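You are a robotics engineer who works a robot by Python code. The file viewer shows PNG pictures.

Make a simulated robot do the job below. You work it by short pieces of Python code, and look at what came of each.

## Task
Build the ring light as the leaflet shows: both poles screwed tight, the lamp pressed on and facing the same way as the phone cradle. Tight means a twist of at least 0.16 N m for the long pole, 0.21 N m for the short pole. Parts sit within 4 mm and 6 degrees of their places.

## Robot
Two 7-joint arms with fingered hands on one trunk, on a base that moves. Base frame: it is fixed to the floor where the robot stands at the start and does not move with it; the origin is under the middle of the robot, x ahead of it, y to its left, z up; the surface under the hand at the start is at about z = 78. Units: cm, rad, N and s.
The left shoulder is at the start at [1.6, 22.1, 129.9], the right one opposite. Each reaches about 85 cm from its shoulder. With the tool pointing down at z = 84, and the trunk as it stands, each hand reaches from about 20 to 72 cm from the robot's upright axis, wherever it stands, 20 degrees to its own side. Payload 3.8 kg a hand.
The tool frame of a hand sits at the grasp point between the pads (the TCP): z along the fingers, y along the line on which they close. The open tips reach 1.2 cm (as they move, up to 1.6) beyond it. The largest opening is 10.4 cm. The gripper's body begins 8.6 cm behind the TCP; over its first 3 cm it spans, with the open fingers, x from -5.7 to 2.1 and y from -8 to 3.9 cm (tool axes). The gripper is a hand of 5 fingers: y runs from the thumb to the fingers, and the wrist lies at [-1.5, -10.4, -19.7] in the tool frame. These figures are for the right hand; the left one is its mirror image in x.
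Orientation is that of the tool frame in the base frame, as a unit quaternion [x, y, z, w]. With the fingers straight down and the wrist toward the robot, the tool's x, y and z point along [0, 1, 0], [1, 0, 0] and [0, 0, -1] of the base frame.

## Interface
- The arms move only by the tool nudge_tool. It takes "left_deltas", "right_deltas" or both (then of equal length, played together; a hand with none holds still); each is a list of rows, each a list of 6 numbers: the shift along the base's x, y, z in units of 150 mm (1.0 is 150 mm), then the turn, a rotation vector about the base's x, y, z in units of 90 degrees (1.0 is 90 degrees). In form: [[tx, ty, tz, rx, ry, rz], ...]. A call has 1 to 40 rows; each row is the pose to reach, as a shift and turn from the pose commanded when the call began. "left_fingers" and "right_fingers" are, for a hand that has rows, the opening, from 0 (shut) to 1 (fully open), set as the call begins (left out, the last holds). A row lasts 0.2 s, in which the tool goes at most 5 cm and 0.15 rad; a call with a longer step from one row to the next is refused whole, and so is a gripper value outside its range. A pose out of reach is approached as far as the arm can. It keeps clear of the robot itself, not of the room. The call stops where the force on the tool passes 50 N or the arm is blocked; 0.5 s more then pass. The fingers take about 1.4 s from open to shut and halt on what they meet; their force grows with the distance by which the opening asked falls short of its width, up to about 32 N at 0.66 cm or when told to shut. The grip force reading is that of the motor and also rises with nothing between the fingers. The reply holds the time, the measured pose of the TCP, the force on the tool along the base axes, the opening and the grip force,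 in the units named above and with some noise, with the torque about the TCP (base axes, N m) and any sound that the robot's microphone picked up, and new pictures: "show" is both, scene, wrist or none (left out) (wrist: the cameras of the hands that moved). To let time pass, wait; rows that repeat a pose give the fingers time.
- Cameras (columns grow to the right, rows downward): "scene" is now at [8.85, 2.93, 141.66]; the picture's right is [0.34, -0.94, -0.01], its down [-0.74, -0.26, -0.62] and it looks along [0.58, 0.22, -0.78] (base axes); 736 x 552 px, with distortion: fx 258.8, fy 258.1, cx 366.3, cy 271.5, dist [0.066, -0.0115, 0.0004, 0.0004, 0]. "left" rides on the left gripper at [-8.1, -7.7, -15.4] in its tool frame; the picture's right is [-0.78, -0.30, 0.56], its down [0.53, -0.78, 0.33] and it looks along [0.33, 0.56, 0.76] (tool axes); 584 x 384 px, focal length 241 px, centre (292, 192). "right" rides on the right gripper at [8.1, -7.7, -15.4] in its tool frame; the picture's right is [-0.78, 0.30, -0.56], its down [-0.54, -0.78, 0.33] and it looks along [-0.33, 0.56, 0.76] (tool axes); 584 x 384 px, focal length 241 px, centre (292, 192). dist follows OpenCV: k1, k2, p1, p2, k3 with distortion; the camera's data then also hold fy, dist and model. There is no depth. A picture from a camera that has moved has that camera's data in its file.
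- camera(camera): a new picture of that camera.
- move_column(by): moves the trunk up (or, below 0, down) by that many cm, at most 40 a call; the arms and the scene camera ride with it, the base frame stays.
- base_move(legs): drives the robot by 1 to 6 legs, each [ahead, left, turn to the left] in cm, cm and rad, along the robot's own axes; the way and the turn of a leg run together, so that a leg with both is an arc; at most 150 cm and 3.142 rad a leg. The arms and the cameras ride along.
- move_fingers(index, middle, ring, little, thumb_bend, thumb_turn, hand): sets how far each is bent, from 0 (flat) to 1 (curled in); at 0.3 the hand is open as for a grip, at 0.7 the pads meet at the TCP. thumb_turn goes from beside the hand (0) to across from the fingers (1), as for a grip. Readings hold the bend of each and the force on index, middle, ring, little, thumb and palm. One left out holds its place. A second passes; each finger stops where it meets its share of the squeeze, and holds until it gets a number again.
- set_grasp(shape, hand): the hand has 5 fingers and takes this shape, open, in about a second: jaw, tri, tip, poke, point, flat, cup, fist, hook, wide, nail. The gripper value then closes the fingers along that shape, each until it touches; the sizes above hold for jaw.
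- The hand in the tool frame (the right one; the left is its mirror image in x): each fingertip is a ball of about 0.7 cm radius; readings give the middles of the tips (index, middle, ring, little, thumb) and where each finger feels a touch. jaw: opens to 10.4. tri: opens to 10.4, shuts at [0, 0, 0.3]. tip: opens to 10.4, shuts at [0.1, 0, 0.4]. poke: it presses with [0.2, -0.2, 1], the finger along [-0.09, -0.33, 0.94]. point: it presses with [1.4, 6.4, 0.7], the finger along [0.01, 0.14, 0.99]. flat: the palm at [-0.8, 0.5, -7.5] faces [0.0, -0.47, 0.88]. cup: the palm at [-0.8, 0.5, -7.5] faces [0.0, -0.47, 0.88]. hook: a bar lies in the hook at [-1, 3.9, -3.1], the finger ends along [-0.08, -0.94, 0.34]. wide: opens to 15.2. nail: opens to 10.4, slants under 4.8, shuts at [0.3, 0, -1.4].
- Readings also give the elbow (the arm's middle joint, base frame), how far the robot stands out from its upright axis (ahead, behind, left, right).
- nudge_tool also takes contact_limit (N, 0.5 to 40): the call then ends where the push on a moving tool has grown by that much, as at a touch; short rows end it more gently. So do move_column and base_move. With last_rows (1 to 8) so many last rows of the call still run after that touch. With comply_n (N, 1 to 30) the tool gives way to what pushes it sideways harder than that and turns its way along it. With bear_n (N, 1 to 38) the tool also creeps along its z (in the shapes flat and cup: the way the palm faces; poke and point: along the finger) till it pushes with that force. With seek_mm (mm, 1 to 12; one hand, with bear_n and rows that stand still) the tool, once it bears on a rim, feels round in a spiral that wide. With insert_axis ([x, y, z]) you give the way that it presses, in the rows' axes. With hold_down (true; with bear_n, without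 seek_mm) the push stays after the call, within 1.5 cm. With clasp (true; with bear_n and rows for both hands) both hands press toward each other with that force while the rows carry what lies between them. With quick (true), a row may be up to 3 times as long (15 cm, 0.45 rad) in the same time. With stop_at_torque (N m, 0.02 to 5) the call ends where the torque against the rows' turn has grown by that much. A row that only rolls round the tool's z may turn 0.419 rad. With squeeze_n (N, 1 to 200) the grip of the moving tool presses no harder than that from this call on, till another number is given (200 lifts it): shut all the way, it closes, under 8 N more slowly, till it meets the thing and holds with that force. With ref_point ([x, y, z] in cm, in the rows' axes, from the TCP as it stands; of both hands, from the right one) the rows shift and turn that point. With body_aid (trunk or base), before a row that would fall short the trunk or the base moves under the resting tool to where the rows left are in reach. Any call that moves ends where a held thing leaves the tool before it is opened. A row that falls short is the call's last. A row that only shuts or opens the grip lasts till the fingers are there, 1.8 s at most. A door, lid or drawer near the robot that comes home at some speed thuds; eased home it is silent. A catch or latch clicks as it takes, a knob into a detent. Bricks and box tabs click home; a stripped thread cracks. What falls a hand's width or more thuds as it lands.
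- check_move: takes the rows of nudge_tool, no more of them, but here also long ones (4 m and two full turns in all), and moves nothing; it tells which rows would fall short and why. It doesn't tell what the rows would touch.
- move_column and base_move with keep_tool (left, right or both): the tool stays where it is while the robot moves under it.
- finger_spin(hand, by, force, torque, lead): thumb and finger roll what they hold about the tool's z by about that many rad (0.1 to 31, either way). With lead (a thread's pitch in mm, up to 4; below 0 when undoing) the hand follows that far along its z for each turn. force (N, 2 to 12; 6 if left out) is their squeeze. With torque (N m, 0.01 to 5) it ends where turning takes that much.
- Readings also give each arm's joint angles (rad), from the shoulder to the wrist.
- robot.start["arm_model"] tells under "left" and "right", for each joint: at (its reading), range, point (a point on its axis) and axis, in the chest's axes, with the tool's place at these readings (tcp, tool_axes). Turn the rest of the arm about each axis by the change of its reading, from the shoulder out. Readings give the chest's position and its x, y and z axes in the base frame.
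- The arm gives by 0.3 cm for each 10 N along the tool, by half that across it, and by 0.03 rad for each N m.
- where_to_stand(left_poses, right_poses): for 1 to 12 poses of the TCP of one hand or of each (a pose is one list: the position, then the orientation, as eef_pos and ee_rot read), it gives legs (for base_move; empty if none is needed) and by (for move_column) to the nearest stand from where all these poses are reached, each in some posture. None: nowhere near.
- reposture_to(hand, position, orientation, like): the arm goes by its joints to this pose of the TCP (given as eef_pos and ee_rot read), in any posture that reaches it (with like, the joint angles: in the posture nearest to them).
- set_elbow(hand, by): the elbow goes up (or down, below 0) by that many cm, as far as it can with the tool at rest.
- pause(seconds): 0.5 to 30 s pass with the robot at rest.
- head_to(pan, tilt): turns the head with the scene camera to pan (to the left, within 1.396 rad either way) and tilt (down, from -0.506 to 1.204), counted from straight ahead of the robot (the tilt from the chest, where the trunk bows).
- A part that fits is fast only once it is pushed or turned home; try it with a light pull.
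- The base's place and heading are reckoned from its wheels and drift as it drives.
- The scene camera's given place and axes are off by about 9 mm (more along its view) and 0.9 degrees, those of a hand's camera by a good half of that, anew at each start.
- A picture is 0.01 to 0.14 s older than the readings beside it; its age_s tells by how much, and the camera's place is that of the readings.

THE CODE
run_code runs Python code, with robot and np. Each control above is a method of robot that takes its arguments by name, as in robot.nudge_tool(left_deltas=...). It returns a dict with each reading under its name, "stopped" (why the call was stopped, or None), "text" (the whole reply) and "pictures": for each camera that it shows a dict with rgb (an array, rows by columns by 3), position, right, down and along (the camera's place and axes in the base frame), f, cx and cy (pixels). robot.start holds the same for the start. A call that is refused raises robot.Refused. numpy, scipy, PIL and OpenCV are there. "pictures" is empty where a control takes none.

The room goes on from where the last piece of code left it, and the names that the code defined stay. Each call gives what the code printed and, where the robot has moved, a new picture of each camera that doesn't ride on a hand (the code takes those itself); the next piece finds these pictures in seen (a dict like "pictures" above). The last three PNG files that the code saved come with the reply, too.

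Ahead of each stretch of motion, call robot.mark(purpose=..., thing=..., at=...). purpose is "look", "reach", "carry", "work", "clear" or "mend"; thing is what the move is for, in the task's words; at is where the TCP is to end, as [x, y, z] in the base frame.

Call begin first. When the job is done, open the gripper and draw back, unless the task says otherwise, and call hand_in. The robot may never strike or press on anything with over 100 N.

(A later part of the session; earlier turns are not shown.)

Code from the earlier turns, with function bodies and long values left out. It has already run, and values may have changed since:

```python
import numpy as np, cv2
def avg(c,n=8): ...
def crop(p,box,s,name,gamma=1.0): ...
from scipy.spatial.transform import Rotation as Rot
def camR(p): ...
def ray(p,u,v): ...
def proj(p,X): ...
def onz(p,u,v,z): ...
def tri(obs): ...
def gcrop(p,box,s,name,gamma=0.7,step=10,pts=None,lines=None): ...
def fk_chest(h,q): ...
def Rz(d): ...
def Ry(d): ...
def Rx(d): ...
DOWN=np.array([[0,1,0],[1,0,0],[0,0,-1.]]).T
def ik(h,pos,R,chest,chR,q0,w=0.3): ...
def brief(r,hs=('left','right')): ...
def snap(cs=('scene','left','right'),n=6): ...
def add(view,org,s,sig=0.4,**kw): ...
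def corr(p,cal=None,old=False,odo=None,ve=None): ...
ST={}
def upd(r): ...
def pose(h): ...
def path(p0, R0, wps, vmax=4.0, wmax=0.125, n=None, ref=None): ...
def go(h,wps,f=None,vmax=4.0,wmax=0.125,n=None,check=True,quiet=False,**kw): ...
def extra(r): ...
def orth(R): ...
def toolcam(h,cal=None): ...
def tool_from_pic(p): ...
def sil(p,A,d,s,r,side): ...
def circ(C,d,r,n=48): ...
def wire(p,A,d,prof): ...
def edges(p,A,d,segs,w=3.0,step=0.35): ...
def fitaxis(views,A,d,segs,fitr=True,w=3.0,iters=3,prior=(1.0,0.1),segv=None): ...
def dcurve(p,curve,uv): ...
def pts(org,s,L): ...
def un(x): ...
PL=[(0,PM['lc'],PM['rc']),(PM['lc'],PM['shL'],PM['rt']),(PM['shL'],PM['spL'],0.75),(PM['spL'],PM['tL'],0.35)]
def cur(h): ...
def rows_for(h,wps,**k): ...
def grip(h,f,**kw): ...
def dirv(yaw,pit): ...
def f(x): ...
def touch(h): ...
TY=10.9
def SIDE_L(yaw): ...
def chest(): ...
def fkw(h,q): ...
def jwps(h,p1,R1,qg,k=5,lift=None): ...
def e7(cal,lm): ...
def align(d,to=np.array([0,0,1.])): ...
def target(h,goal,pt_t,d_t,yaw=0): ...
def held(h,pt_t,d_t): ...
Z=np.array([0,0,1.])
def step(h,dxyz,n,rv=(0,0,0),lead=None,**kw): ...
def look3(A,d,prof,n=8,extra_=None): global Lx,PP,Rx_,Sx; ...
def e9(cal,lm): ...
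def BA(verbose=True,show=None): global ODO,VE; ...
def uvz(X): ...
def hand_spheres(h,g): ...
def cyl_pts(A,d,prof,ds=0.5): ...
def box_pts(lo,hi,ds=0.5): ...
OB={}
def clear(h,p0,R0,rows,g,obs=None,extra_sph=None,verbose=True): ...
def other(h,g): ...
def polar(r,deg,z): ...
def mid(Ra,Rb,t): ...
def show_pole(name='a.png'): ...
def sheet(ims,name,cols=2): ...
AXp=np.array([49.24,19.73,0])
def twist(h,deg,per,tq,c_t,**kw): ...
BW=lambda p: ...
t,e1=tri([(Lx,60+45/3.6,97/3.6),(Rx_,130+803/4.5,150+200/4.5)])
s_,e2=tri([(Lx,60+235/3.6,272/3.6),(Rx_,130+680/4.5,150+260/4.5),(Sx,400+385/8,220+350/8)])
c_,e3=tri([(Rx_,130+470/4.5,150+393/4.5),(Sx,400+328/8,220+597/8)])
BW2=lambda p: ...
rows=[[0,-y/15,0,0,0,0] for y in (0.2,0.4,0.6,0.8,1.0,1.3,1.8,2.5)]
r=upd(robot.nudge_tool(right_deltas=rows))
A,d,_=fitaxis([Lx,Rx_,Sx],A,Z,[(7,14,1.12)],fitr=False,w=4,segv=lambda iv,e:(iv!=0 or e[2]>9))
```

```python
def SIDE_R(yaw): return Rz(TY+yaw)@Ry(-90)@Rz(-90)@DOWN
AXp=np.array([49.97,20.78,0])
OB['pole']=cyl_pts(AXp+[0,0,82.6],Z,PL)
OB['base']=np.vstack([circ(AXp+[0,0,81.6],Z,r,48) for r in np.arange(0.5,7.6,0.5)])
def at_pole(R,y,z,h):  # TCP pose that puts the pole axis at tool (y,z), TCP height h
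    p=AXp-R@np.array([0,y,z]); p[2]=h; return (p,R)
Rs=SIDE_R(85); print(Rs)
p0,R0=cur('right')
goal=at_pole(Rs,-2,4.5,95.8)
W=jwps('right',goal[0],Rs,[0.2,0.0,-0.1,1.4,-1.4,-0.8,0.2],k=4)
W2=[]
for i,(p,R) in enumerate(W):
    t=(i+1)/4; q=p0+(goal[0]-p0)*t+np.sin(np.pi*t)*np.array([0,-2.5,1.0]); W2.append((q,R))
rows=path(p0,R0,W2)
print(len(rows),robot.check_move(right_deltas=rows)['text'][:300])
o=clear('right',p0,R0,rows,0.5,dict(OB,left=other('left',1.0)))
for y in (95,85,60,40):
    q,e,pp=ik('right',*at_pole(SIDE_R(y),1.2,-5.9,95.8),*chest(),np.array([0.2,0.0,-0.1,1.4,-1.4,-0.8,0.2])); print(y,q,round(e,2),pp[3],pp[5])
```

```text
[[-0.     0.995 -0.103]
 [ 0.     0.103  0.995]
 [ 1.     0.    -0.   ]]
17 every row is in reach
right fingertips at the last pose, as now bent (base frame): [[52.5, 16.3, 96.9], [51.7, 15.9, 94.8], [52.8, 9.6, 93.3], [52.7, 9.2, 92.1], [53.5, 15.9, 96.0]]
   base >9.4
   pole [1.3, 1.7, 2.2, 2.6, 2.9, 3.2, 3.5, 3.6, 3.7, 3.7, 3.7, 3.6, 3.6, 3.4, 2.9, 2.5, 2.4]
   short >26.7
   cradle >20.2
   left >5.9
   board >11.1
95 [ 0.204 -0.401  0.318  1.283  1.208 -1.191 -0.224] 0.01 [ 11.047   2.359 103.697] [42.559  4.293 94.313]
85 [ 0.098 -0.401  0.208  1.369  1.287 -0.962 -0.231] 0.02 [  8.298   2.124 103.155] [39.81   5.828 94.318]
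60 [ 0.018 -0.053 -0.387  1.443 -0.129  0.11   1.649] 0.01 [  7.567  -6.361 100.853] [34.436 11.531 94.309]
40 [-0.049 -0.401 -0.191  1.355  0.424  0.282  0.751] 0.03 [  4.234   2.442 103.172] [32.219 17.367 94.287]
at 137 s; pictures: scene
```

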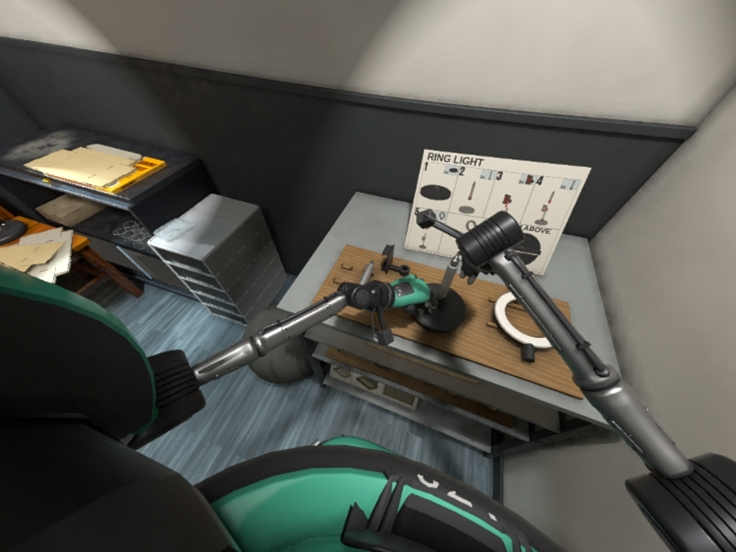

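```python
def hook_spheres(h):
    s=[]
    def seg(p,q,r,n=3):
        for t in np.linspace(0,1,n): s.append(list(np.array(p)*(1-t)+np.array(q)*t)+[r])
    for x in(0.9,-0.9,-2.7,-4.4):
        for pip,dip,tip in(((6.5,-4),(5,-1.7),(3.1,-1)),((4.8,-3.3),(2.6,-1.8),(0.8,-1.7)),((3.3,-3.3),(0.9,-2.8),(-0.6,-3.8))):
            seg((x,4,-7),(x,)+pip,.95); seg((x,)+pip,(x,)+dip,.85); seg((x,)+dip,(x,)+tip,.75)
    for x in(0.4,-1.7,-3.8): seg((x,2.7,-8.3),(x*.7-.5,-3.5,-12),1.9,4)
    seg((-1.5,-5.5,-13.5),(-1.5,-10.4,-19.7),4.0,4); s.append([8.4,-8.3,-16.2,2.8])
    s=np.array(s)
    if h=='left': s[:,0]*=-1
    return s
def W_(S_,p,R): return np.c_[S_[:,:3]@R.T+p,S_[:,3]]
def sdist(a,b): return (np.linalg.norm(a[:,None,:3]-b[None,:,:3],axis=2)-a[:,3:4]-(b[None,:,3] if b.shape[1]==4 else 0)).min()
pL,RL=cur('left'); ct=pL+RL@np.array([-0.2,-1.4,1.1])
for tilt in (25,35,42,50):
  for hd in (-50,-30,-15):
    R=Rz(TY+hd)@Ry(-tilt)@DOWN; p=ct-R@np.array([-0.2,-1.4,1.1]); LS=W_(hand_spheres('left',1),p,R)
    q,e,pp=ik('left',p,R,*chest(),np.array(ST['left_joint angles']))
    print(tilt,hd,[round(sdist(LS,W_(hook_spheres('right'),*at_pole(SIDE_R(y),1.2,-5.9,96.0))),1) for y in(115,105,95,70)],'pole',round(sdist(LS,OB['pole']),1),'short',round(sdist(LS,OB['short']),1),'low',(LS[:,2]-LS[:,3]).min().round(1),q.round(2),round(e,2))
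```

```text
25 -50 [np.float64(-0.8), np.float64(-0.5), np.float64(-0.2), np.float64(0.6)] pole 1.4 short 10.3 low 81.8 [ 0.2   0.44 -0.64  1.55  1.1  -0.47 -0.74] 0.0
25 -30 [np.float64(-0.6), np.float64(0.0), np.float64(0.4), np.float64(0.9)] pole 1.5 short 12.6 low 81.8 [-0.09  0.02 -0.29  1.66  0.42 -0.52 -0.49] 0.01
25 -15 [np.float64(-0.3), np.float64(0.2), np.float64(0.3), np.float64(1.1)] pole 1.5 short 12.8 low 81.8 [-0.22 -0.4  -0.07  1.68  0.11 -0.44 -0.59] 0.01
35 -50 [np.float64(0.6), np.float64(1.0), np.float64(1.3), np.float64(1.8)] pole 1.8 short 8.5 low 81.7 [ 0.07  0.33 -0.46  1.49  1.54 -0.47 -1.33] 0.01
35 -30 [np.float64(0.8), np.float64(1.3), np.float64(1.7), np.float64(2.1)] pole 1.9 short 11.5 low 81.7 [-0.12  0.12 -0.35  1.62  0.78 -0.25 -0.75] 0.01
35 -15 [np.float64(1.0), np.float64(1.4), np.float64(1.5), np.float64(2.3)] pole 1.8 short 12.4 low 81.7 [-0.26 -0.29 -0.12  1.64  0.54 -0.21 -0.89] 0.01
42 -50 [np.float64(1.3), np.float64(1.7), np.float64(2.1), np.float64(2.7)] pole 2.1 short 7.3 low 81.7 [-0.01  0.17 -0.25  1.43  1.69 -0.63 -1.66] 0.01
42 -30 [np.float64(1.6), np.float64(2.1), np.float64(2.6), np.float64(2.9)] pole 2.2 short 10.9 low 81.7 [-0.02  0.36 -0.6   1.56  1.07  0.07 -0.78] 0.0
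42 -15 [np.float64(1.9), np.float64(2.3), np.float64(2.4), np.float64(3.1)] pole 2.1 short 12.1 low 81.7 [-0.23 -0.07 -0.29  1.58  0.9   0.04 -1.03] 0.01
50 -50 [np.float64(2.3), np.float64(2.6), np.float64(3.1), np.float64(3.3)] pole 2.4 short 6.1 low 81.6 [-0.02  0.04 -0.09  1.32  1.82 -0.81 -1.93] 0.01
50 -30 [np.float64(2.5), np.float64(2.9), np.float64(3.3), np.float64(3.6)] pole 2.5 short 10.2 low 81.6 [ 0.09  0.47 -0.83  1.47  0.94  0.38 -0.5 ] 0.01
50 -15 [np.float64(2.7), np.float64(3.0), np.float64(3.1), np.float64(3.8)] pole 2.4 short 11.8 low 81.6 [-0.12  0.19 -0.57  1.49  0.99  0.39 -0.85] 0.0
at 137 s; pictures: none, as the robot has not moved
```

```python
robot.mark(purpose='mend',thing='base, held while the long pole is tightened',at=[46.0,22.9,83.5])
R1_=Rz(TY-50)@Ry(-45)@DOWN
rv=Rot.from_matrix(R1_@RL.T).as_rotvec()/(np.pi/2)
rows=[[0.35/15*t,0,0]+list(rv*t) for t in (0.15,0.4,0.65,0.88,1,1,1)]
r=upd(robot.nudge_tool(left_deltas=rows,ref_point=list(RL@np.array([-0.1,-1.3,0.5])),bear_n=12,insert_axis=[0,0,-1],hold_down=True)); brief(r,('left',)); extra(r); touch('left'); print(r.get('left_mean force'))
Rs=SIDE_R(105); p0,R0=cur('right')
goal=at_pole(Rs,-2,4.5,96.0)
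W=jwps('right',goal[0],Rs,[0.3,-0.1,0.1,1.3,1.3,-1.2,-0.2],k=4)
W2=[]
for i,(p,R) in enumerate(W):
    t=(i+1)/4; q=p0+(goal[0]-p0)*t+np.sin(np.pi*t)*np.array([0,-2.0,1.0]); W2.append((q,R))
rows=path(p0,R0,W2); c=robot.check_move(right_deltas=rows)['text']
print(len(rows),c[:200])
o=clear('right',p0,R0,rows,0.5,dict(OB,left=other('left',1.0)))
if c.startswith('every') and min(o['pole'])>0.8 and min(o['left'])>2:
    robot.mark(purpose='mend',thing='long pole',at=at_pole(Rs,1.2,-5.9,96)[0].round(1).tolist())
    r=upd(robot.nudge_tool(right_deltas=rows,right_fingers=0.15)); brief(r,('right',)); extra(r)
    r=upd(robot.set_grasp(shape='hook',hand='right')); touch('right'); print(r['right_bend'])
    look3(0,0,0); A=AXp+[0,0,82.6]
    gcrop(Rx_,(100,100,500,384),3.4,'a.png',0.6,10,lines=wire(Rx_,A,Z,PL))
    gcrop(Sx,(400,220,560,345),8,'b.png',0.6,10,lines=wire(Sx,A,Z,PL))
    gcrop(Lx,(60,0,460,320),3.4,'c.png',0.6,10,lines=wire(Lx,A,Z,PL))
```

```text
t 138.5 stopped: None
  left pos [45.16, 23.23, 83.71] q [0.836, 0.396, 0.162, 0.343] F [-2.1, 2.9, 11.9] T [0.05, 0.1, -0.01] gap 1.12 grip 0.2
    joints [0.03, 0.26, -0.367, 1.391, 1.96, -0.567, -1.822] elbow [-1.37, 41.12, 101.35] ff [0.0, 0.0, 0.1, 0.0, 12.5, 0.1]
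  >> left joints allow a turn about the tool's z of: [5.061, -2.269]
  gap 1.12 grip 0.2 ff [0.0, 0.0, 0.1, 0.0, 12.5, 0.1] 
  tips [[-0.94, 1.25, 0.4], [0.9, 1.26, 0.43], [2.59, -0.71, -5.55], [3.66, -0.77, -6.23], [-0.06, -1.23, 0.42]] 
  touch [None, None, None, None, [-0.34, -1.56, 1.18]]
[-2.24, 1.78, 12.73]
18 every row is in reach
right fingertips at the last pose, as now bent (base frame): [[53.7, 17.3, 97.0], [53.1, 16.7, 94.9], [56.3, 11.1, 93.5], [56.4, 10.7, 92.3], [54.8, 17.3, 96.1]]
   base >9.6
   pole [1.1, 1.5, 1.8, 2.1, 2.3, 2.5, 2.6, 2.7, 2.8, 2.8, 2.8, 2.8, 2.9, 2.9, 2.9, 2.7, 2.4, 2.3]
   short >26.4
   cradle >19.2
   left >8.3
   board >11.3
t 143.3 stopped: None
  right pos [53.77, 17.27, 96.0] q [0.376, 0.601, 0.374, -0.598] F [-0.5, 0.6, 0.2] T [0.0, -0.01, 0.04] gap 1.53 grip 0.1
    joints [0.531, 0.075, 0.026, 0.792, 1.705, -1.271, -0.279] elbow [22.47, -8.46, 106.18] ff [0.0, 0.0, 0.0, 0.0, 0.1, 0.1]
  >> right joints allow a turn about the tool's z of: [1.571, -0.175]
  gap 4.01 grip 0.1 ff [0.0, 0.0, 0.0, 0.0, 0.0, 0.1] 
  tips [[0.79, 3.45, -1.59], [-0.99, 3.81, -0.92], [-2.8, 3.39, -1.47], [-4.85, 2.47, -2.83], [4.98, 4.84, -4.18]] 
  touch [[1.35, 0.63, 0.6], None, None, None, None]
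[0.59, 0.51, 0.54, 0.64, 0.78, 0.17]
at 145 s; pictures: scene, a.png, b.png, c.png
```

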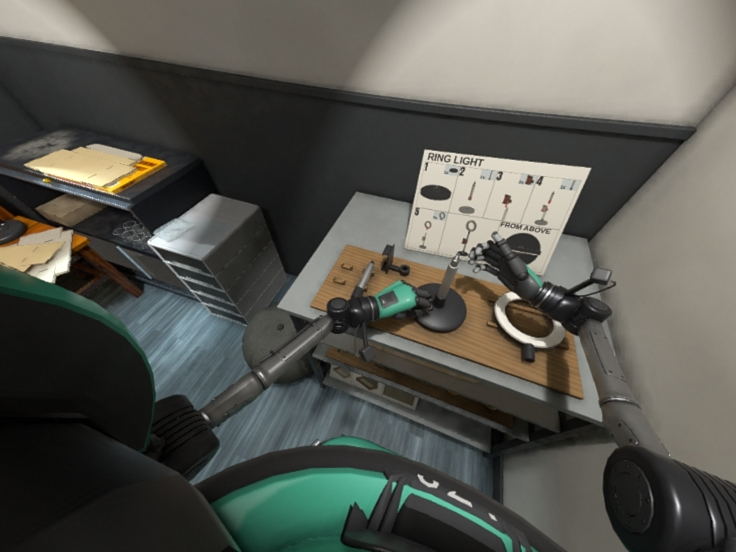

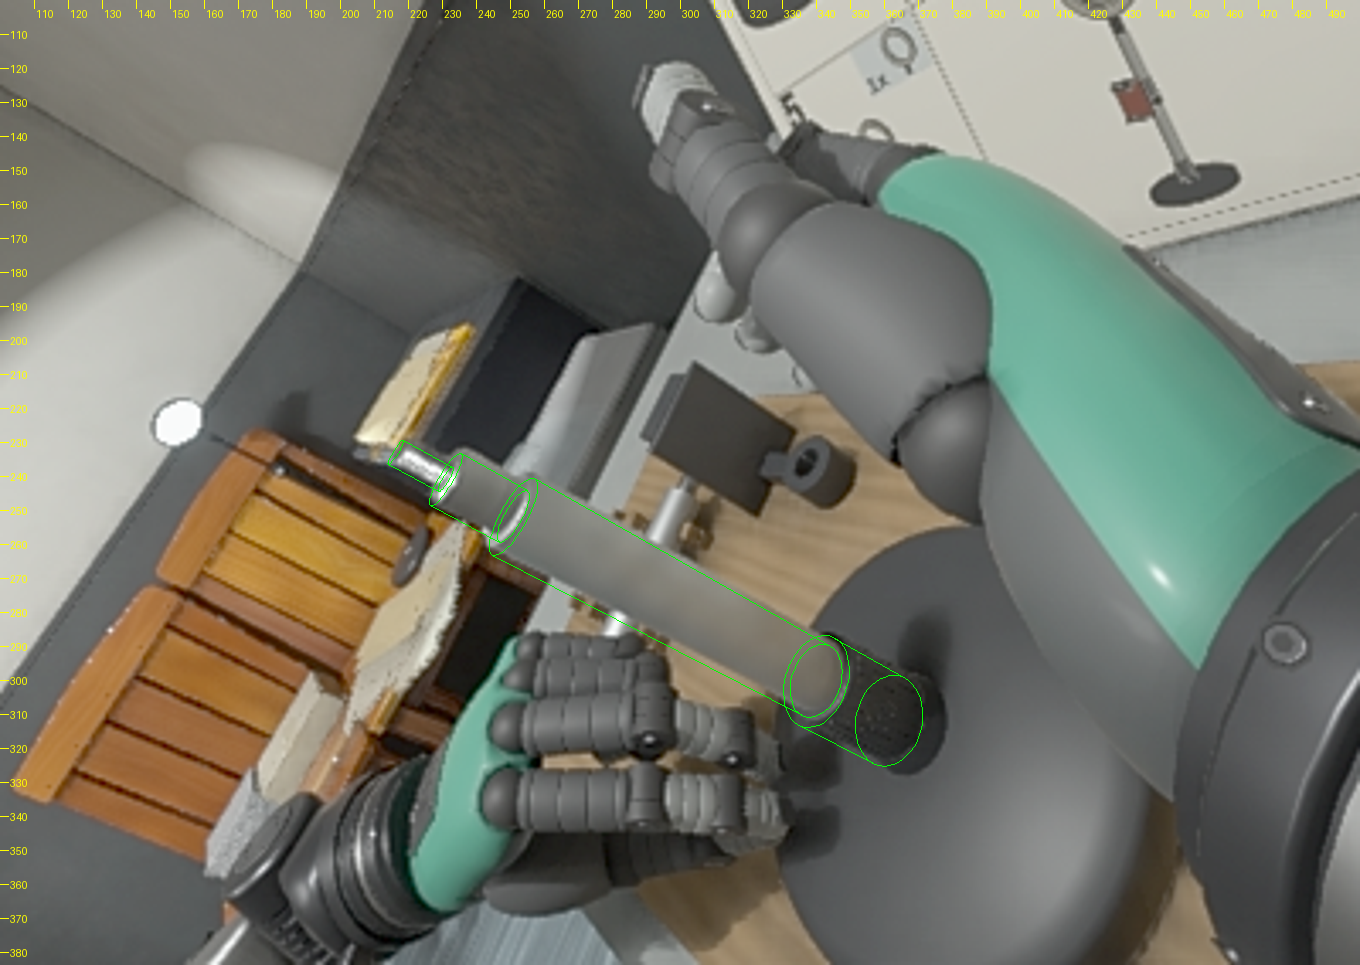

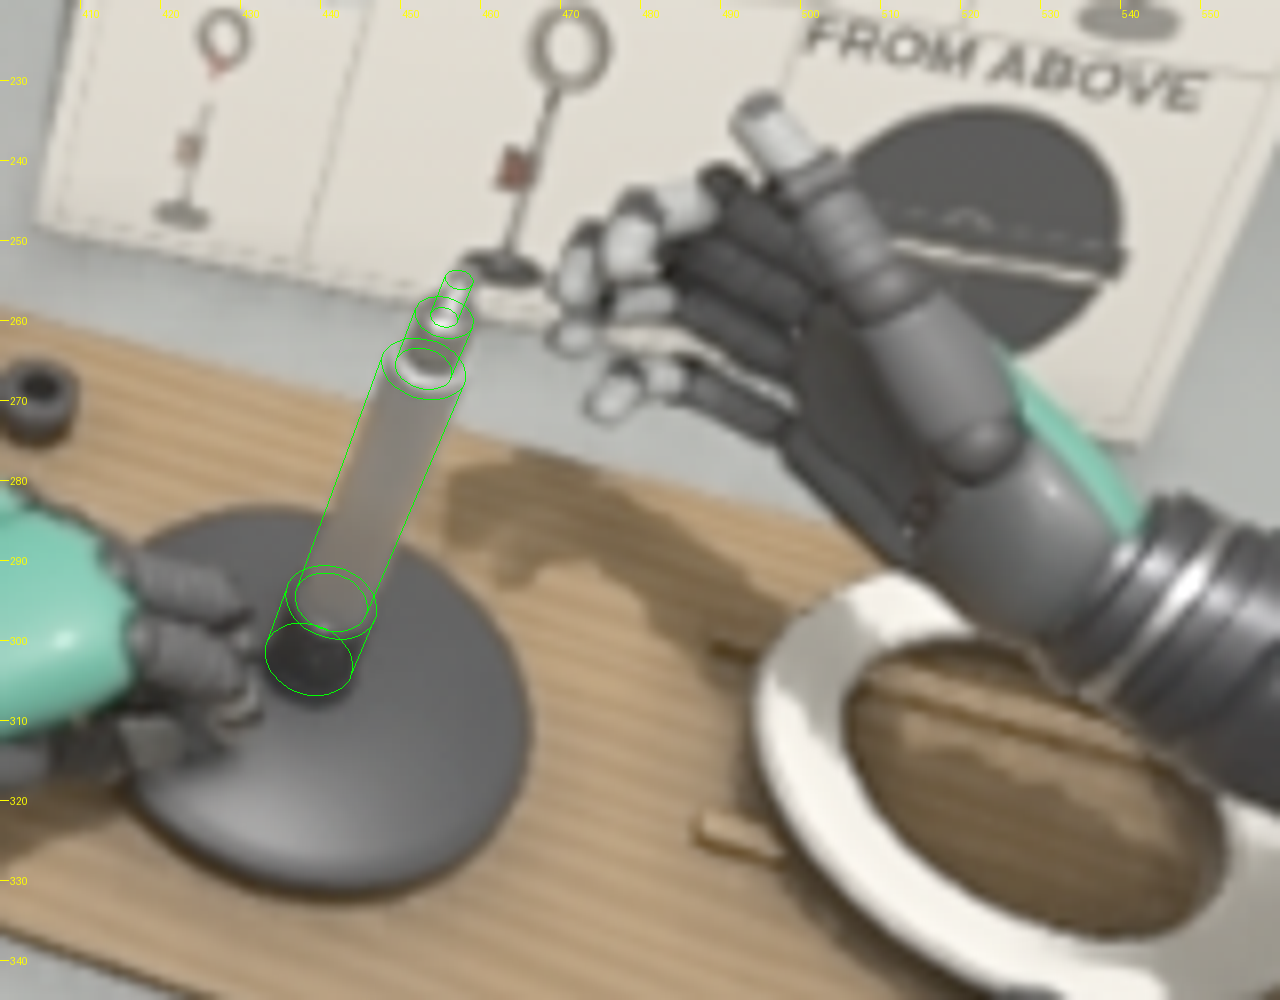

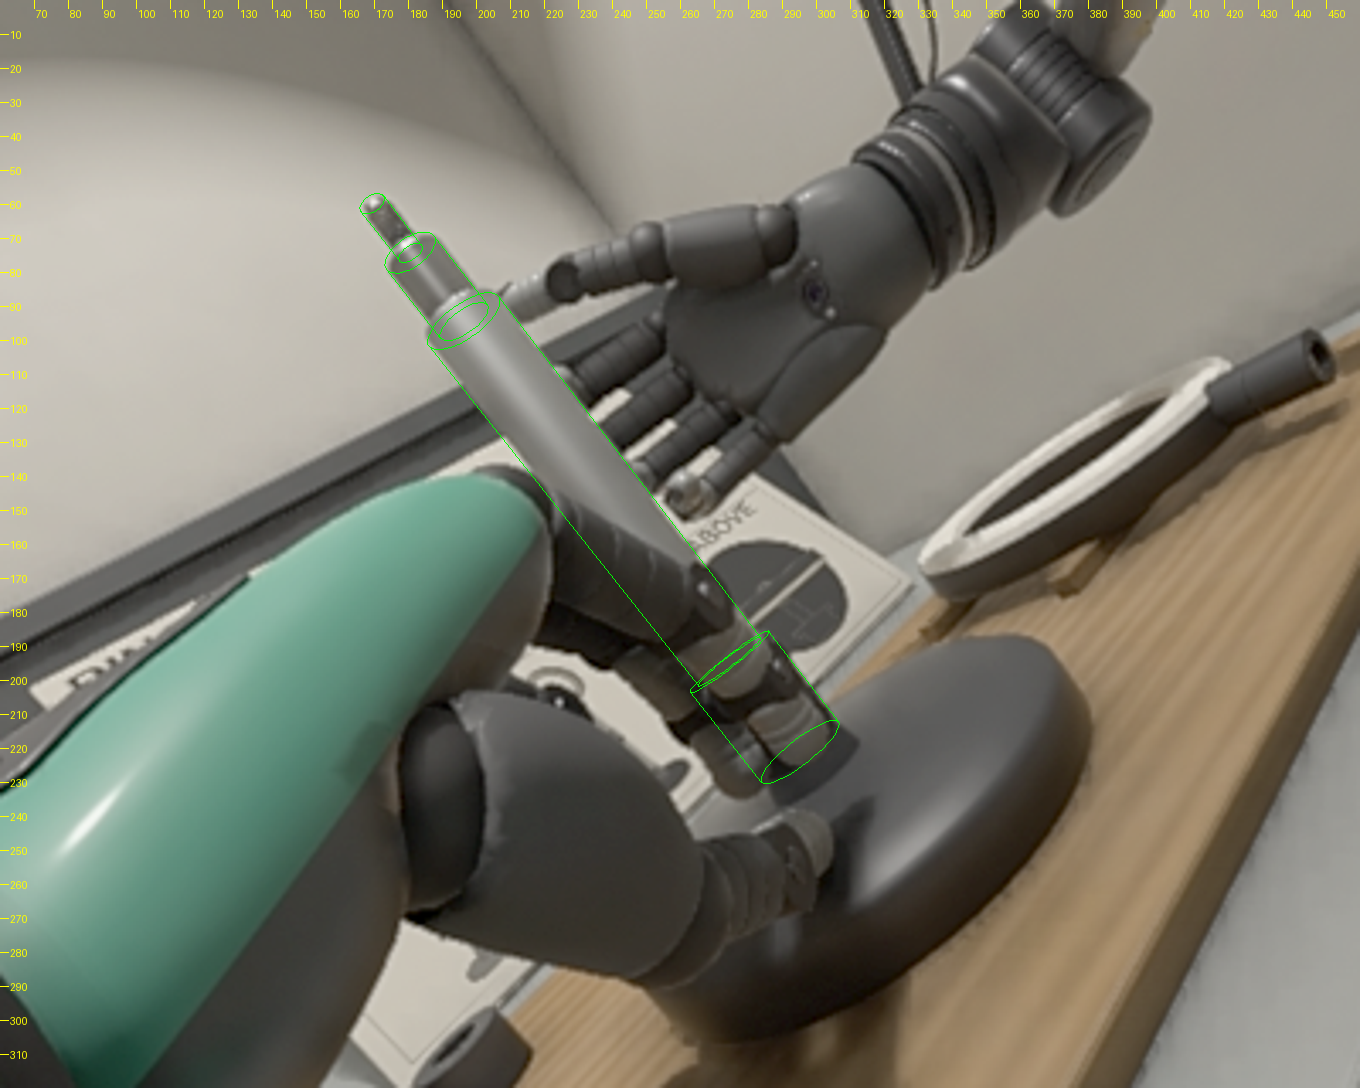

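```python
p,R=cur('right')
def tt(*obs):
    X,e=tri(list(obs)); return (R.T@(X-p)).round(2),e
fl=lambda x,y:(Lx,60+x/3.4,y/3.4); fs=lambda x,y:(Sx,400+x/8,220+y/8); fr=lambda x,y:(Rx_,100+x/3.4,100+y/3.4)
print('thumb base',tt(fl(775,235),fs(985,445),fr(945,440)))
print('thumb mcp',tt(fl(648,250),fs(893,293),fr(765,240)))
print('thumb ip',tt(fl(563,277),fs(812,175),fr(700,125)))
print('palm sensor',tt(fl(815,293),fs(915,520)))
print('little mcp',tt(fl(770,430),fs(790,425)))
print('index mcp',tt(fl(665,322),fs(820,290)))
gcrop(Lx,(190,30,360,170),8,'a.png',0.6,10)
gcrop(Sx,(460,225,560,315),12,'b.png',0.55,10)
```

```text
thumb base (array([ 0.88, -2.84, -9.45]), [[-1.4, -1.8], [-0.9, 0.0], [6.8, 1.6]])
thumb mcp (array([ 3.19,  0.41, -7.07]), [[0.3, -1.1], [-0.7, -0.3], [1.9, -0.3]])
thumb ip (array([ 4.49,  3.4 , -5.4 ]), [[-0.3, 0.2], [0.3, 0.0], [-0.1, 0.4]])
palm sensor (array([-2.07, -3.13, -9.01]), [[0.4, -0.1], [-0.1, -0.2]])
little mcp (array([-4.73,  2.02, -8.1 ]), [[-1.9, 0.6], [0.8, 1.0]])
index mcp (array([ 1.01,  2.13, -6.82]), [[-2.2, 0.8], [1.0, 1.1]])
at 145 s; pictures: a.png, b.png
```

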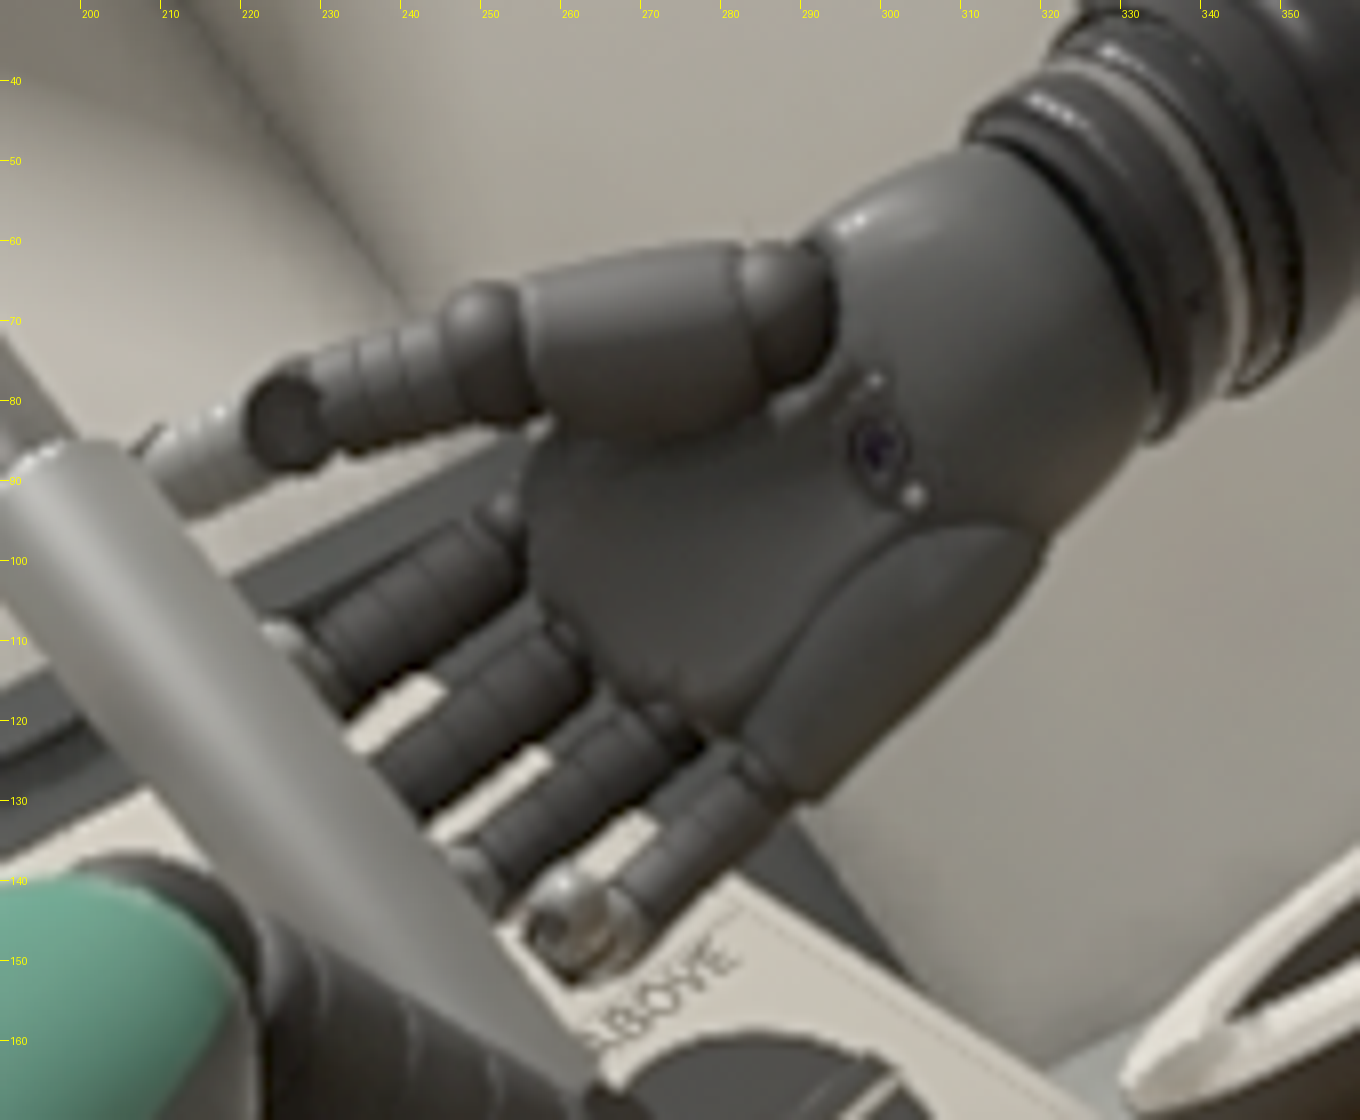

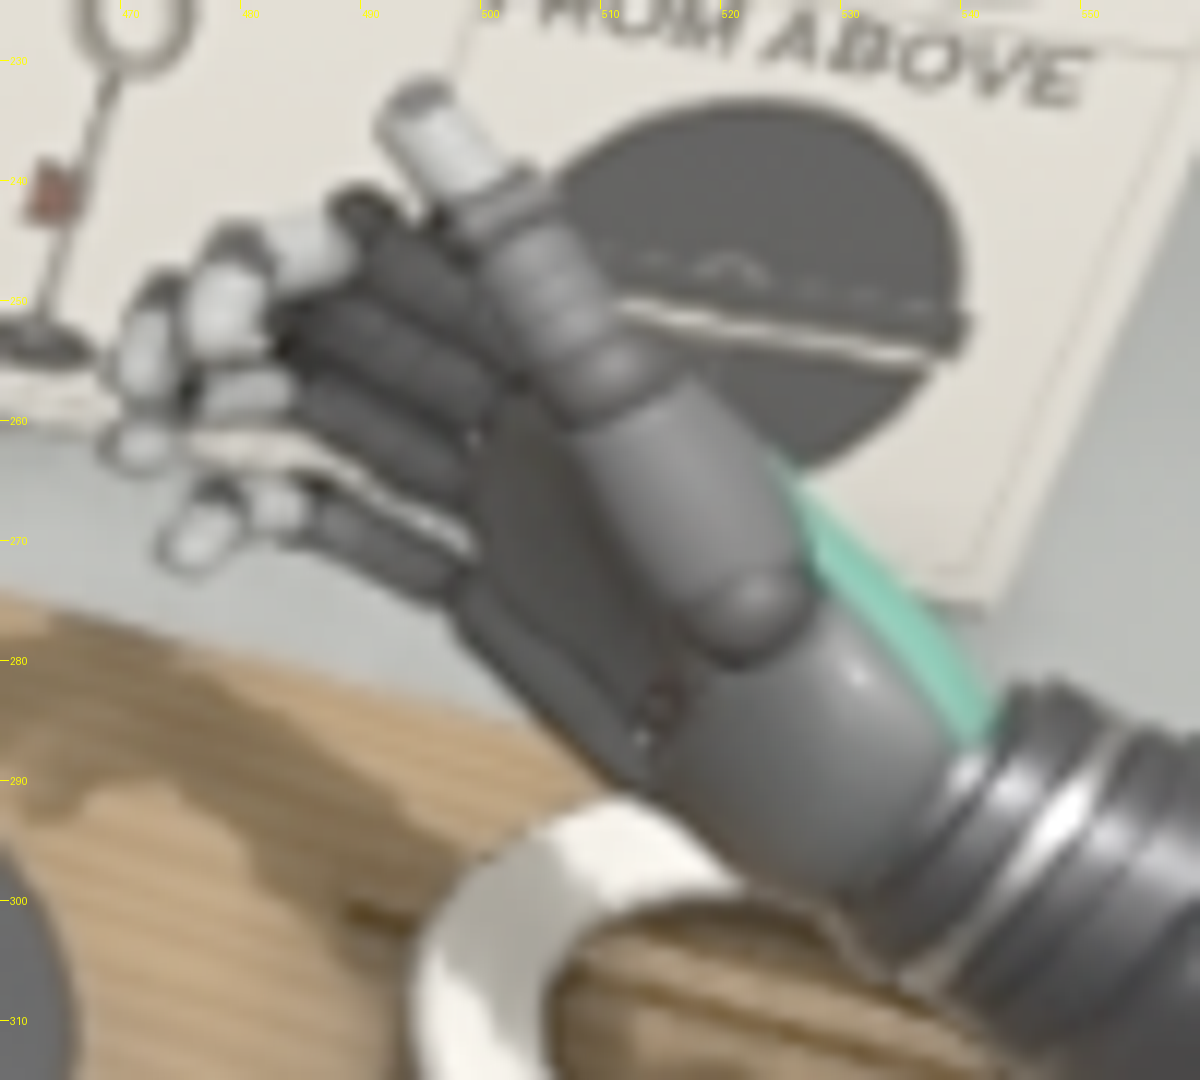

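```python
Rs=SIDE_R(105)
W=[at_pole(Rs,-1.2,0.5,98.0),at_pole(Rs,-0.1,-3.9,98.4),at_pole(Rs,1.2,-5.6,98.4)]
robot.mark(purpose='mend',thing='long pole',at=W[-1][0].round(1).tolist())
r=go('right',W,vmax=2.0); touch('right')
r=upd(robot.nudge_tool(right_deltas=[[0]*6]*2,right_fingers=0.0,squeeze_n=8)); brief(r); touch('right'); extra(r); print(r.get('right_mean force'),r.get('left_mean force'),r['right_bend'])
def views3():
    look3(0,0,0); A=AXp+[0,0,82.6]
    gcrop(Rx_,(180,100,500,384),3.6,'a.png',0.6,10,lines=wire(Rx_,A,Z,PL))
    gcrop(Sx,(400,220,540,345),8,'b.png',0.6,10,lines=wire(Sx,A,Z,PL))
    gcrop(Lx,(130,20,400,320),3.6,'c.png',0.6,10,lines=wire(Lx,A,Z,PL))
views3()
```

```text
t 147.1 stopped: None
  right pos [46.58, 25.08, 98.25] q [0.373, 0.6, 0.377, -0.599] F [-1.5, 0.7, -0.2] T [0.0, -0.02, 0.0] gap 4.01 grip 0.1
    joints [0.305, 0.171, -0.368, 1.246, 1.922, -0.906, -0.147] elbow [17.06, -11.48, 102.89] ff [0.0, 0.1, 0.0, 0.0, 0.0, 0.1]
  >> right joints allow a turn about the tool's z of: [2.094, -0.698]
  gap 4.01 grip 0.1 ff [0.0, 0.1, 0.0, 0.0, 0.0, 0.1] 
  tips [[0.75, 3.37, -1.58], [-1.02, 3.75, -1.02], [-2.86, 3.1, -1.55], [-4.68, 2.18, -2.95], [4.96, 4.74, -4.23]] 
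  touch [[1.35, 0.63, 0.6], None, None, None, None]
t 148.8 stopped: None
  left pos [45.12, 23.22, 83.64] q [0.836, 0.394, 0.161, 0.345] F [-3.4, 0.7, 12.2] T [0.01, 0.09, 0.02] gap 1.15 grip 0.1
    joints [0.03, 0.257, -0.365, 1.388, 1.96, -0.571, -1.826] elbow [-1.13, 40.93, 101.18] ff [0.0, 0.0, 0.0, 0.0, 11.7, 0.0]
  right pos [46.52, 25.3, 98.31] q [0.373, 0.601, 0.376, -0.599] F [-0.6, 1.1, -0.4] T [0.1, -0.13, 0.04] gap 1.07 grip 7.8
    joints [0.307, 0.171, -0.368, 1.248, 1.918, -0.904, -0.143] elbow [17.06, -11.48, 102.89] ff [1.6, 1.4, 0.8, 3.5, 0.5, 0.0]
  gap 1.07 grip 7.8 ff [1.6, 1.4, 0.8, 3.5, 0.5, 0.0] 
  tips [[0.73, 0.35, -4.7], [-1.02, 0.29, -4.4], [-2.75, 0.03, -4.62], [-4.56, 0.51, -4.22], [4.66, 5.05, -4.18]] 
  touch [[0.71, 0.7, -5.19], [-0.96, 0.59, -4.95], [-2.71, 0.55, -4.98], [-5.07, 2.21, -6.33], [2.7, 1.26, -6.19]]
  >> right joints allow a turn about the tool's z of: [2.094, -0.698]
[-0.12, 1.19, 0.14] [-3.1, 1.37, 11.72] [0.92, 0.9, 0.88, 0.8, 0.78, 0.13]
at 149 s; pictures: scene, a.png, b.png, c.png
```

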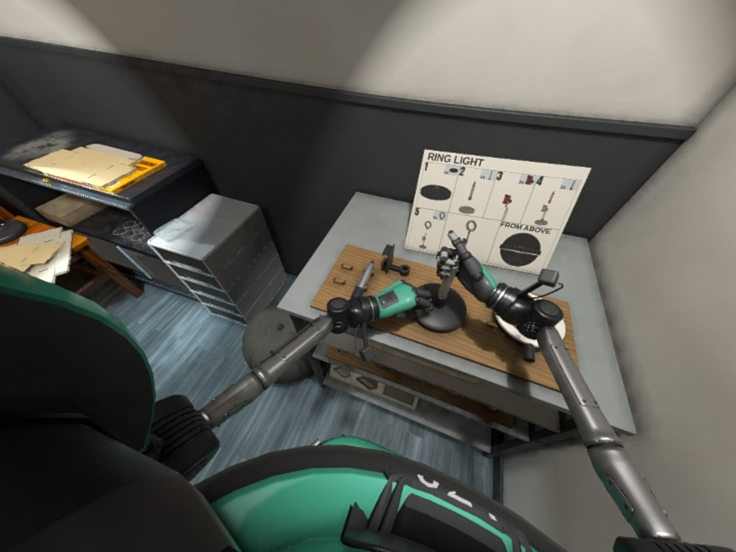

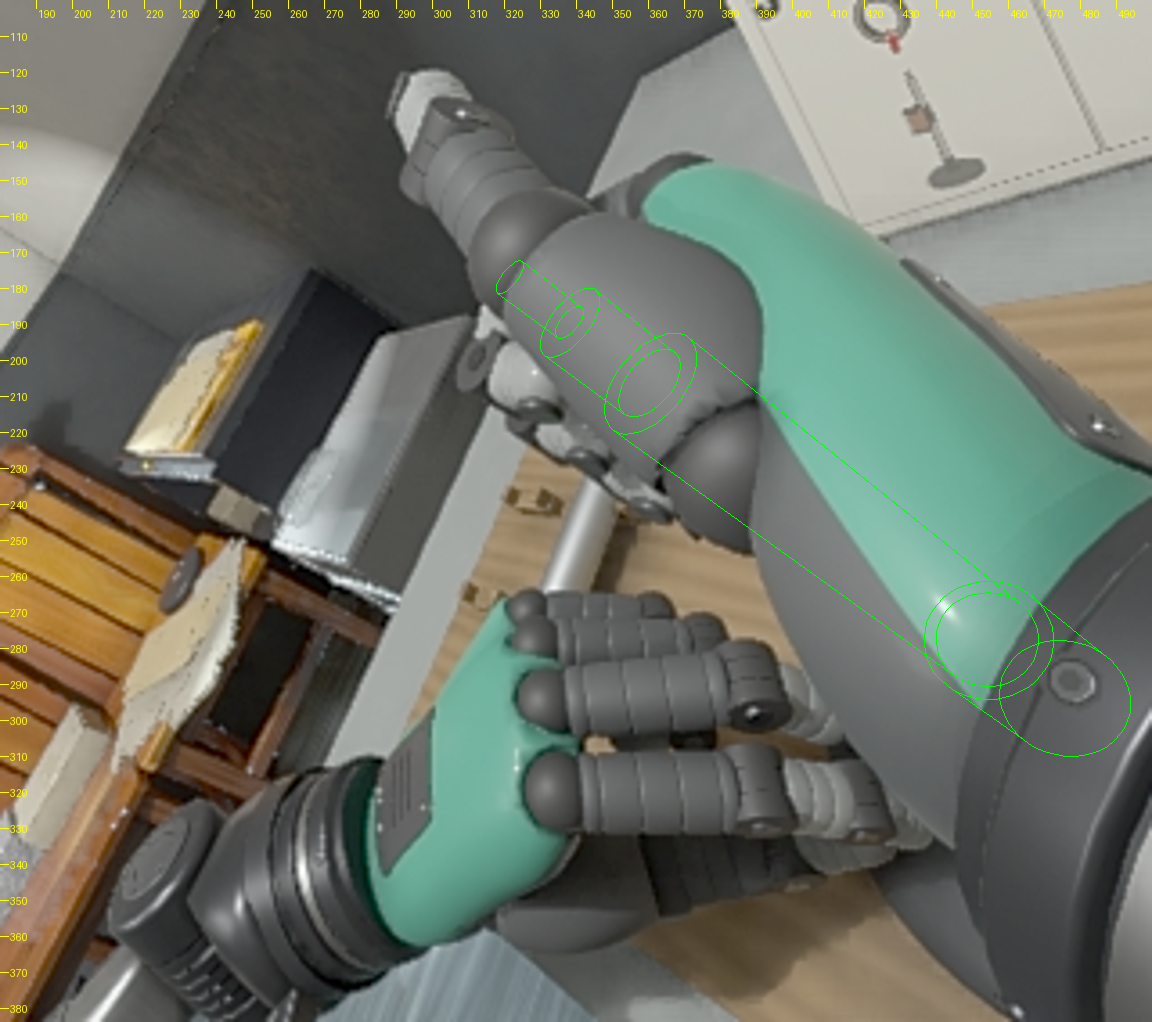

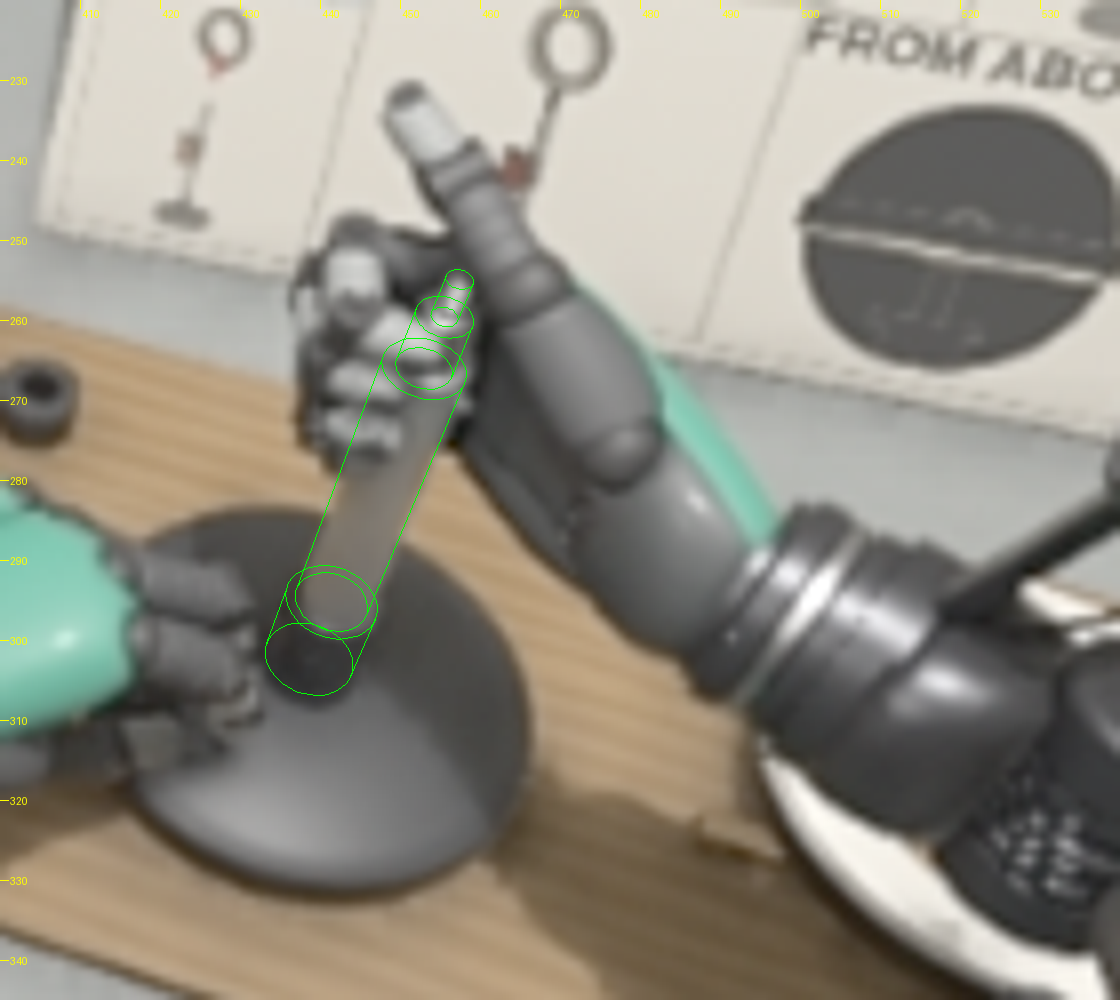

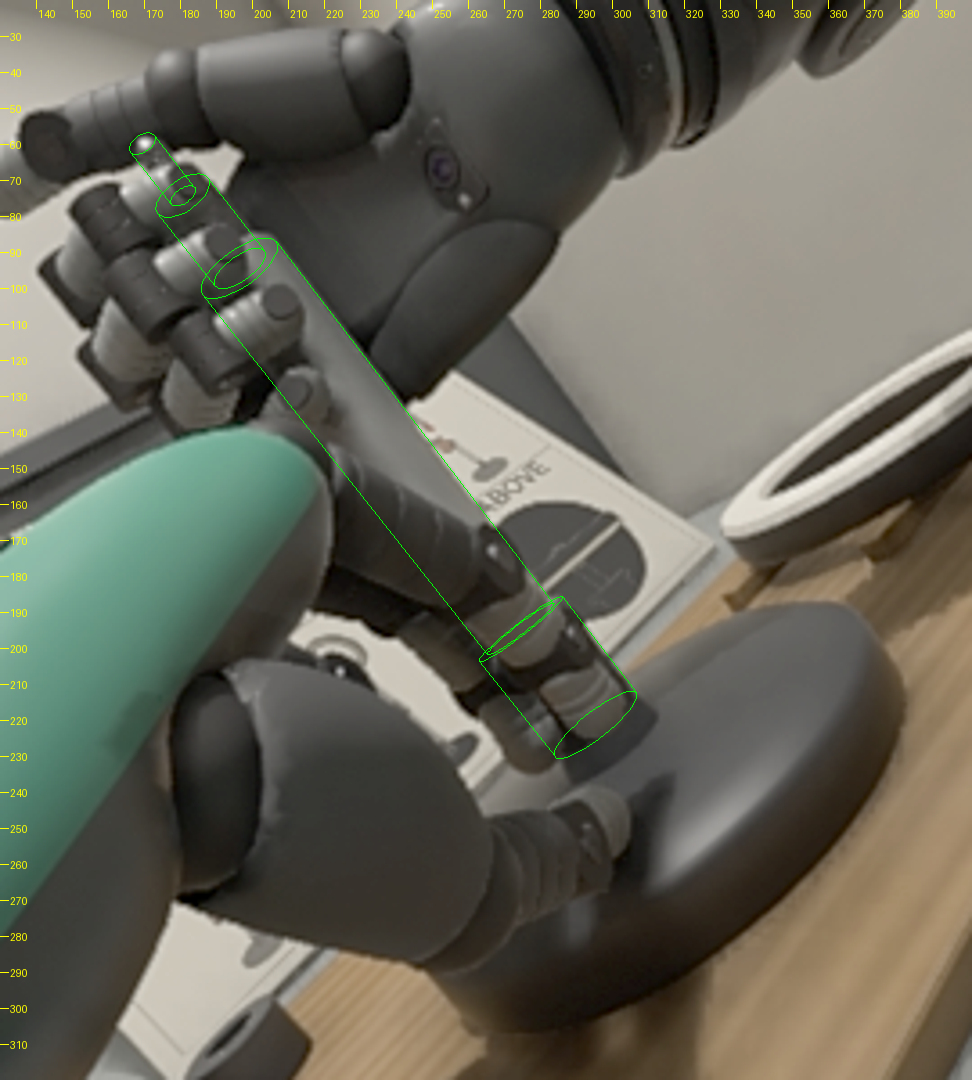

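```python
def axis_torque(h,c_t):
    p,R=pose(h); r_=-(R@np.array(c_t))/100
    F=np.array(ST.get(h+'_mean force') or ST[h+'_wrist_force']); F1=np.array(ST[h+'_wrist_force']); T=np.array(ST[h+'_torque'])
    return round((T+np.cross(r_,F))[2],3),round((T+np.cross(r_,F1))[2],3)
def upd(r):
    ST.clear(); ST.update({k:v for k,v in r.items() if k!='pictures'}); return r
def tstep(h,deg,c_t,n=3,shift=(0,0,0),hold=2,**kw):
    p,R=cur(h)
    rows=[list(np.array(shift)*(i+1)/n/15)+[0,0,deg*(i+1)/n/90] for i in range(n)]; rows+=[rows[-1]]*hold
    r=upd(robot.nudge_tool(**{h+'_deltas':rows},ref_point=list(R@np.array(c_t)),**kw)); p2,R2=cur(h)
    o='left' if h=='right' else 'right'
    print('turned %.1f'%np.degrees(Rot.from_matrix(R2@R.T).as_rotvec()[2]),'Taxis',axis_torque(h,c_t),'F',r.get(h+'_mean force'),'T',r[h+'_torque'],'ff',r[h+'_finger forces'],'other F',r.get(o+'_mean force'),r['stopped'])
    for l in r['text'].split('\n'):
        if 'sound' in l or 'heard' in l: print('  >>',l)
    return r
CT=[0,1.28,-5.78]
robot.mark(purpose='work',thing='long pole',at=[46.5,25.3,98.3])
r=tstep('right',0,CT,n=1,hold=3,right_fingers=0.0,squeeze_n=200); touch('right')
r=tstep('right',-6,CT); touch('right')
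```

```text
turned 0.2 Taxis (np.float64(-0.067), np.float64(-0.153)) F [-0.75, 3.56, 0.3] T [-0.04, -0.39, 0.03] ff [4.2, 5.2, 5.5, 11.1, 0.9, 0.0] other F [-2.03, 0.55, 11.11] None
  gap 0.6 grip 32.7 ff [4.2, 5.2, 5.5, 11.1, 0.9, 0.0] 
  tips [[0.74, 0.06, -5.42], [-1.02, 0.08, -4.94], [-2.73, -0.27, -5.18], [-4.47, 0.26, -4.76], [4.99, 4.78, -4.2]] 
  touch [[0.79, 0.55, -5.73], [-0.96, 0.32, -5.27], [-2.69, 0.23, -5.47], [-5.05, 2.1, -6.38], [2.7, 1.08, -6.26]]
turned -5.4 Taxis (np.float64(-0.034), np.float64(-0.078)) F [2.64, 7.53, -0.02] T [0.13, -0.32, 0.34] ff [14.2, 8.3, 11.7, 12.1, 4.7, 0.1] other F [-2.54, 1.04, 12.74] None
  gap 0.39 grip 32.1 ff [14.2, 8.3, 11.7, 12.1, 4.7, 0.1] 
  tips [[0.71, -0.22, -6.17], [-1.0, -0.49, -5.83], [-2.7, -0.45, -5.72], [-4.42, 0.06, -4.94], [5.04, 4.7, -4.24]] 
  touch [[0.98, 1.9, -6.14], [-1.02, -0.04, -5.89], [-2.92, 2.04, -6.06], [-4.8, 2.06, -6.58], [2.54, 0.92, -6.46]]
at 152 s; pictures: scene
```

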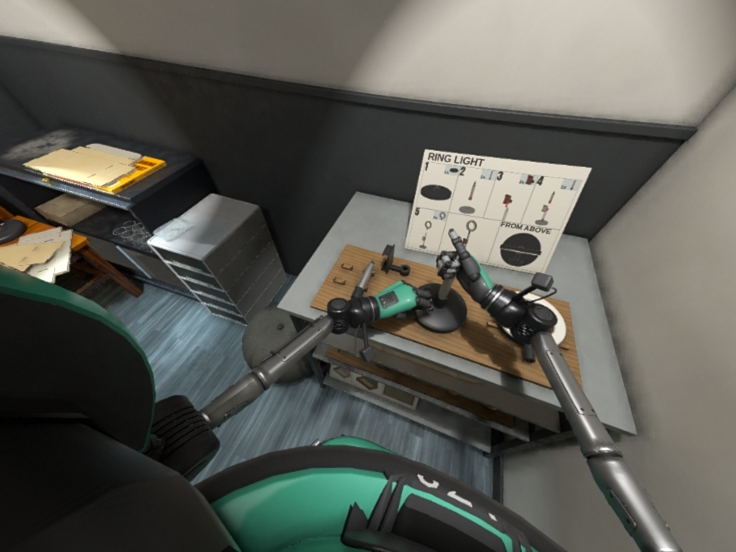

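```python
CT=[0,1.0,-6.0]
r=tstep('right',-8,CT,shift=(0.15,0.42,0)); touch('right')
```

```text
turned -8.4 Taxis (np.float64(-0.01), np.float64(-0.023)) F [3.06, 5.22, -1.63] T [0.54, -0.42, 0.28] ff [15.3, 14.9, 15.7, 12.5, 11.3, 0.6] other F [-1.12, -0.18, 11.82] None
  gap 0.35 grip 31.2 ff [15.3, 14.9, 15.7, 12.5, 11.3, 0.6] 
  tips [[0.81, -0.32, -6.47], [-1.06, -0.65, -6.26], [-2.66, -0.74, -6.1], [-4.39, -0.11, -5.14], [5.09, 4.68, -4.2]] 
  touch [[0.85, 0.09, -6.39], [-1.02, 1.91, -6.02], [-2.93, 1.95, -6.23], [-4.77, 1.77, -6.75], [2.58, 0.65, -6.6]]
at 153 s; pictures: scene
```

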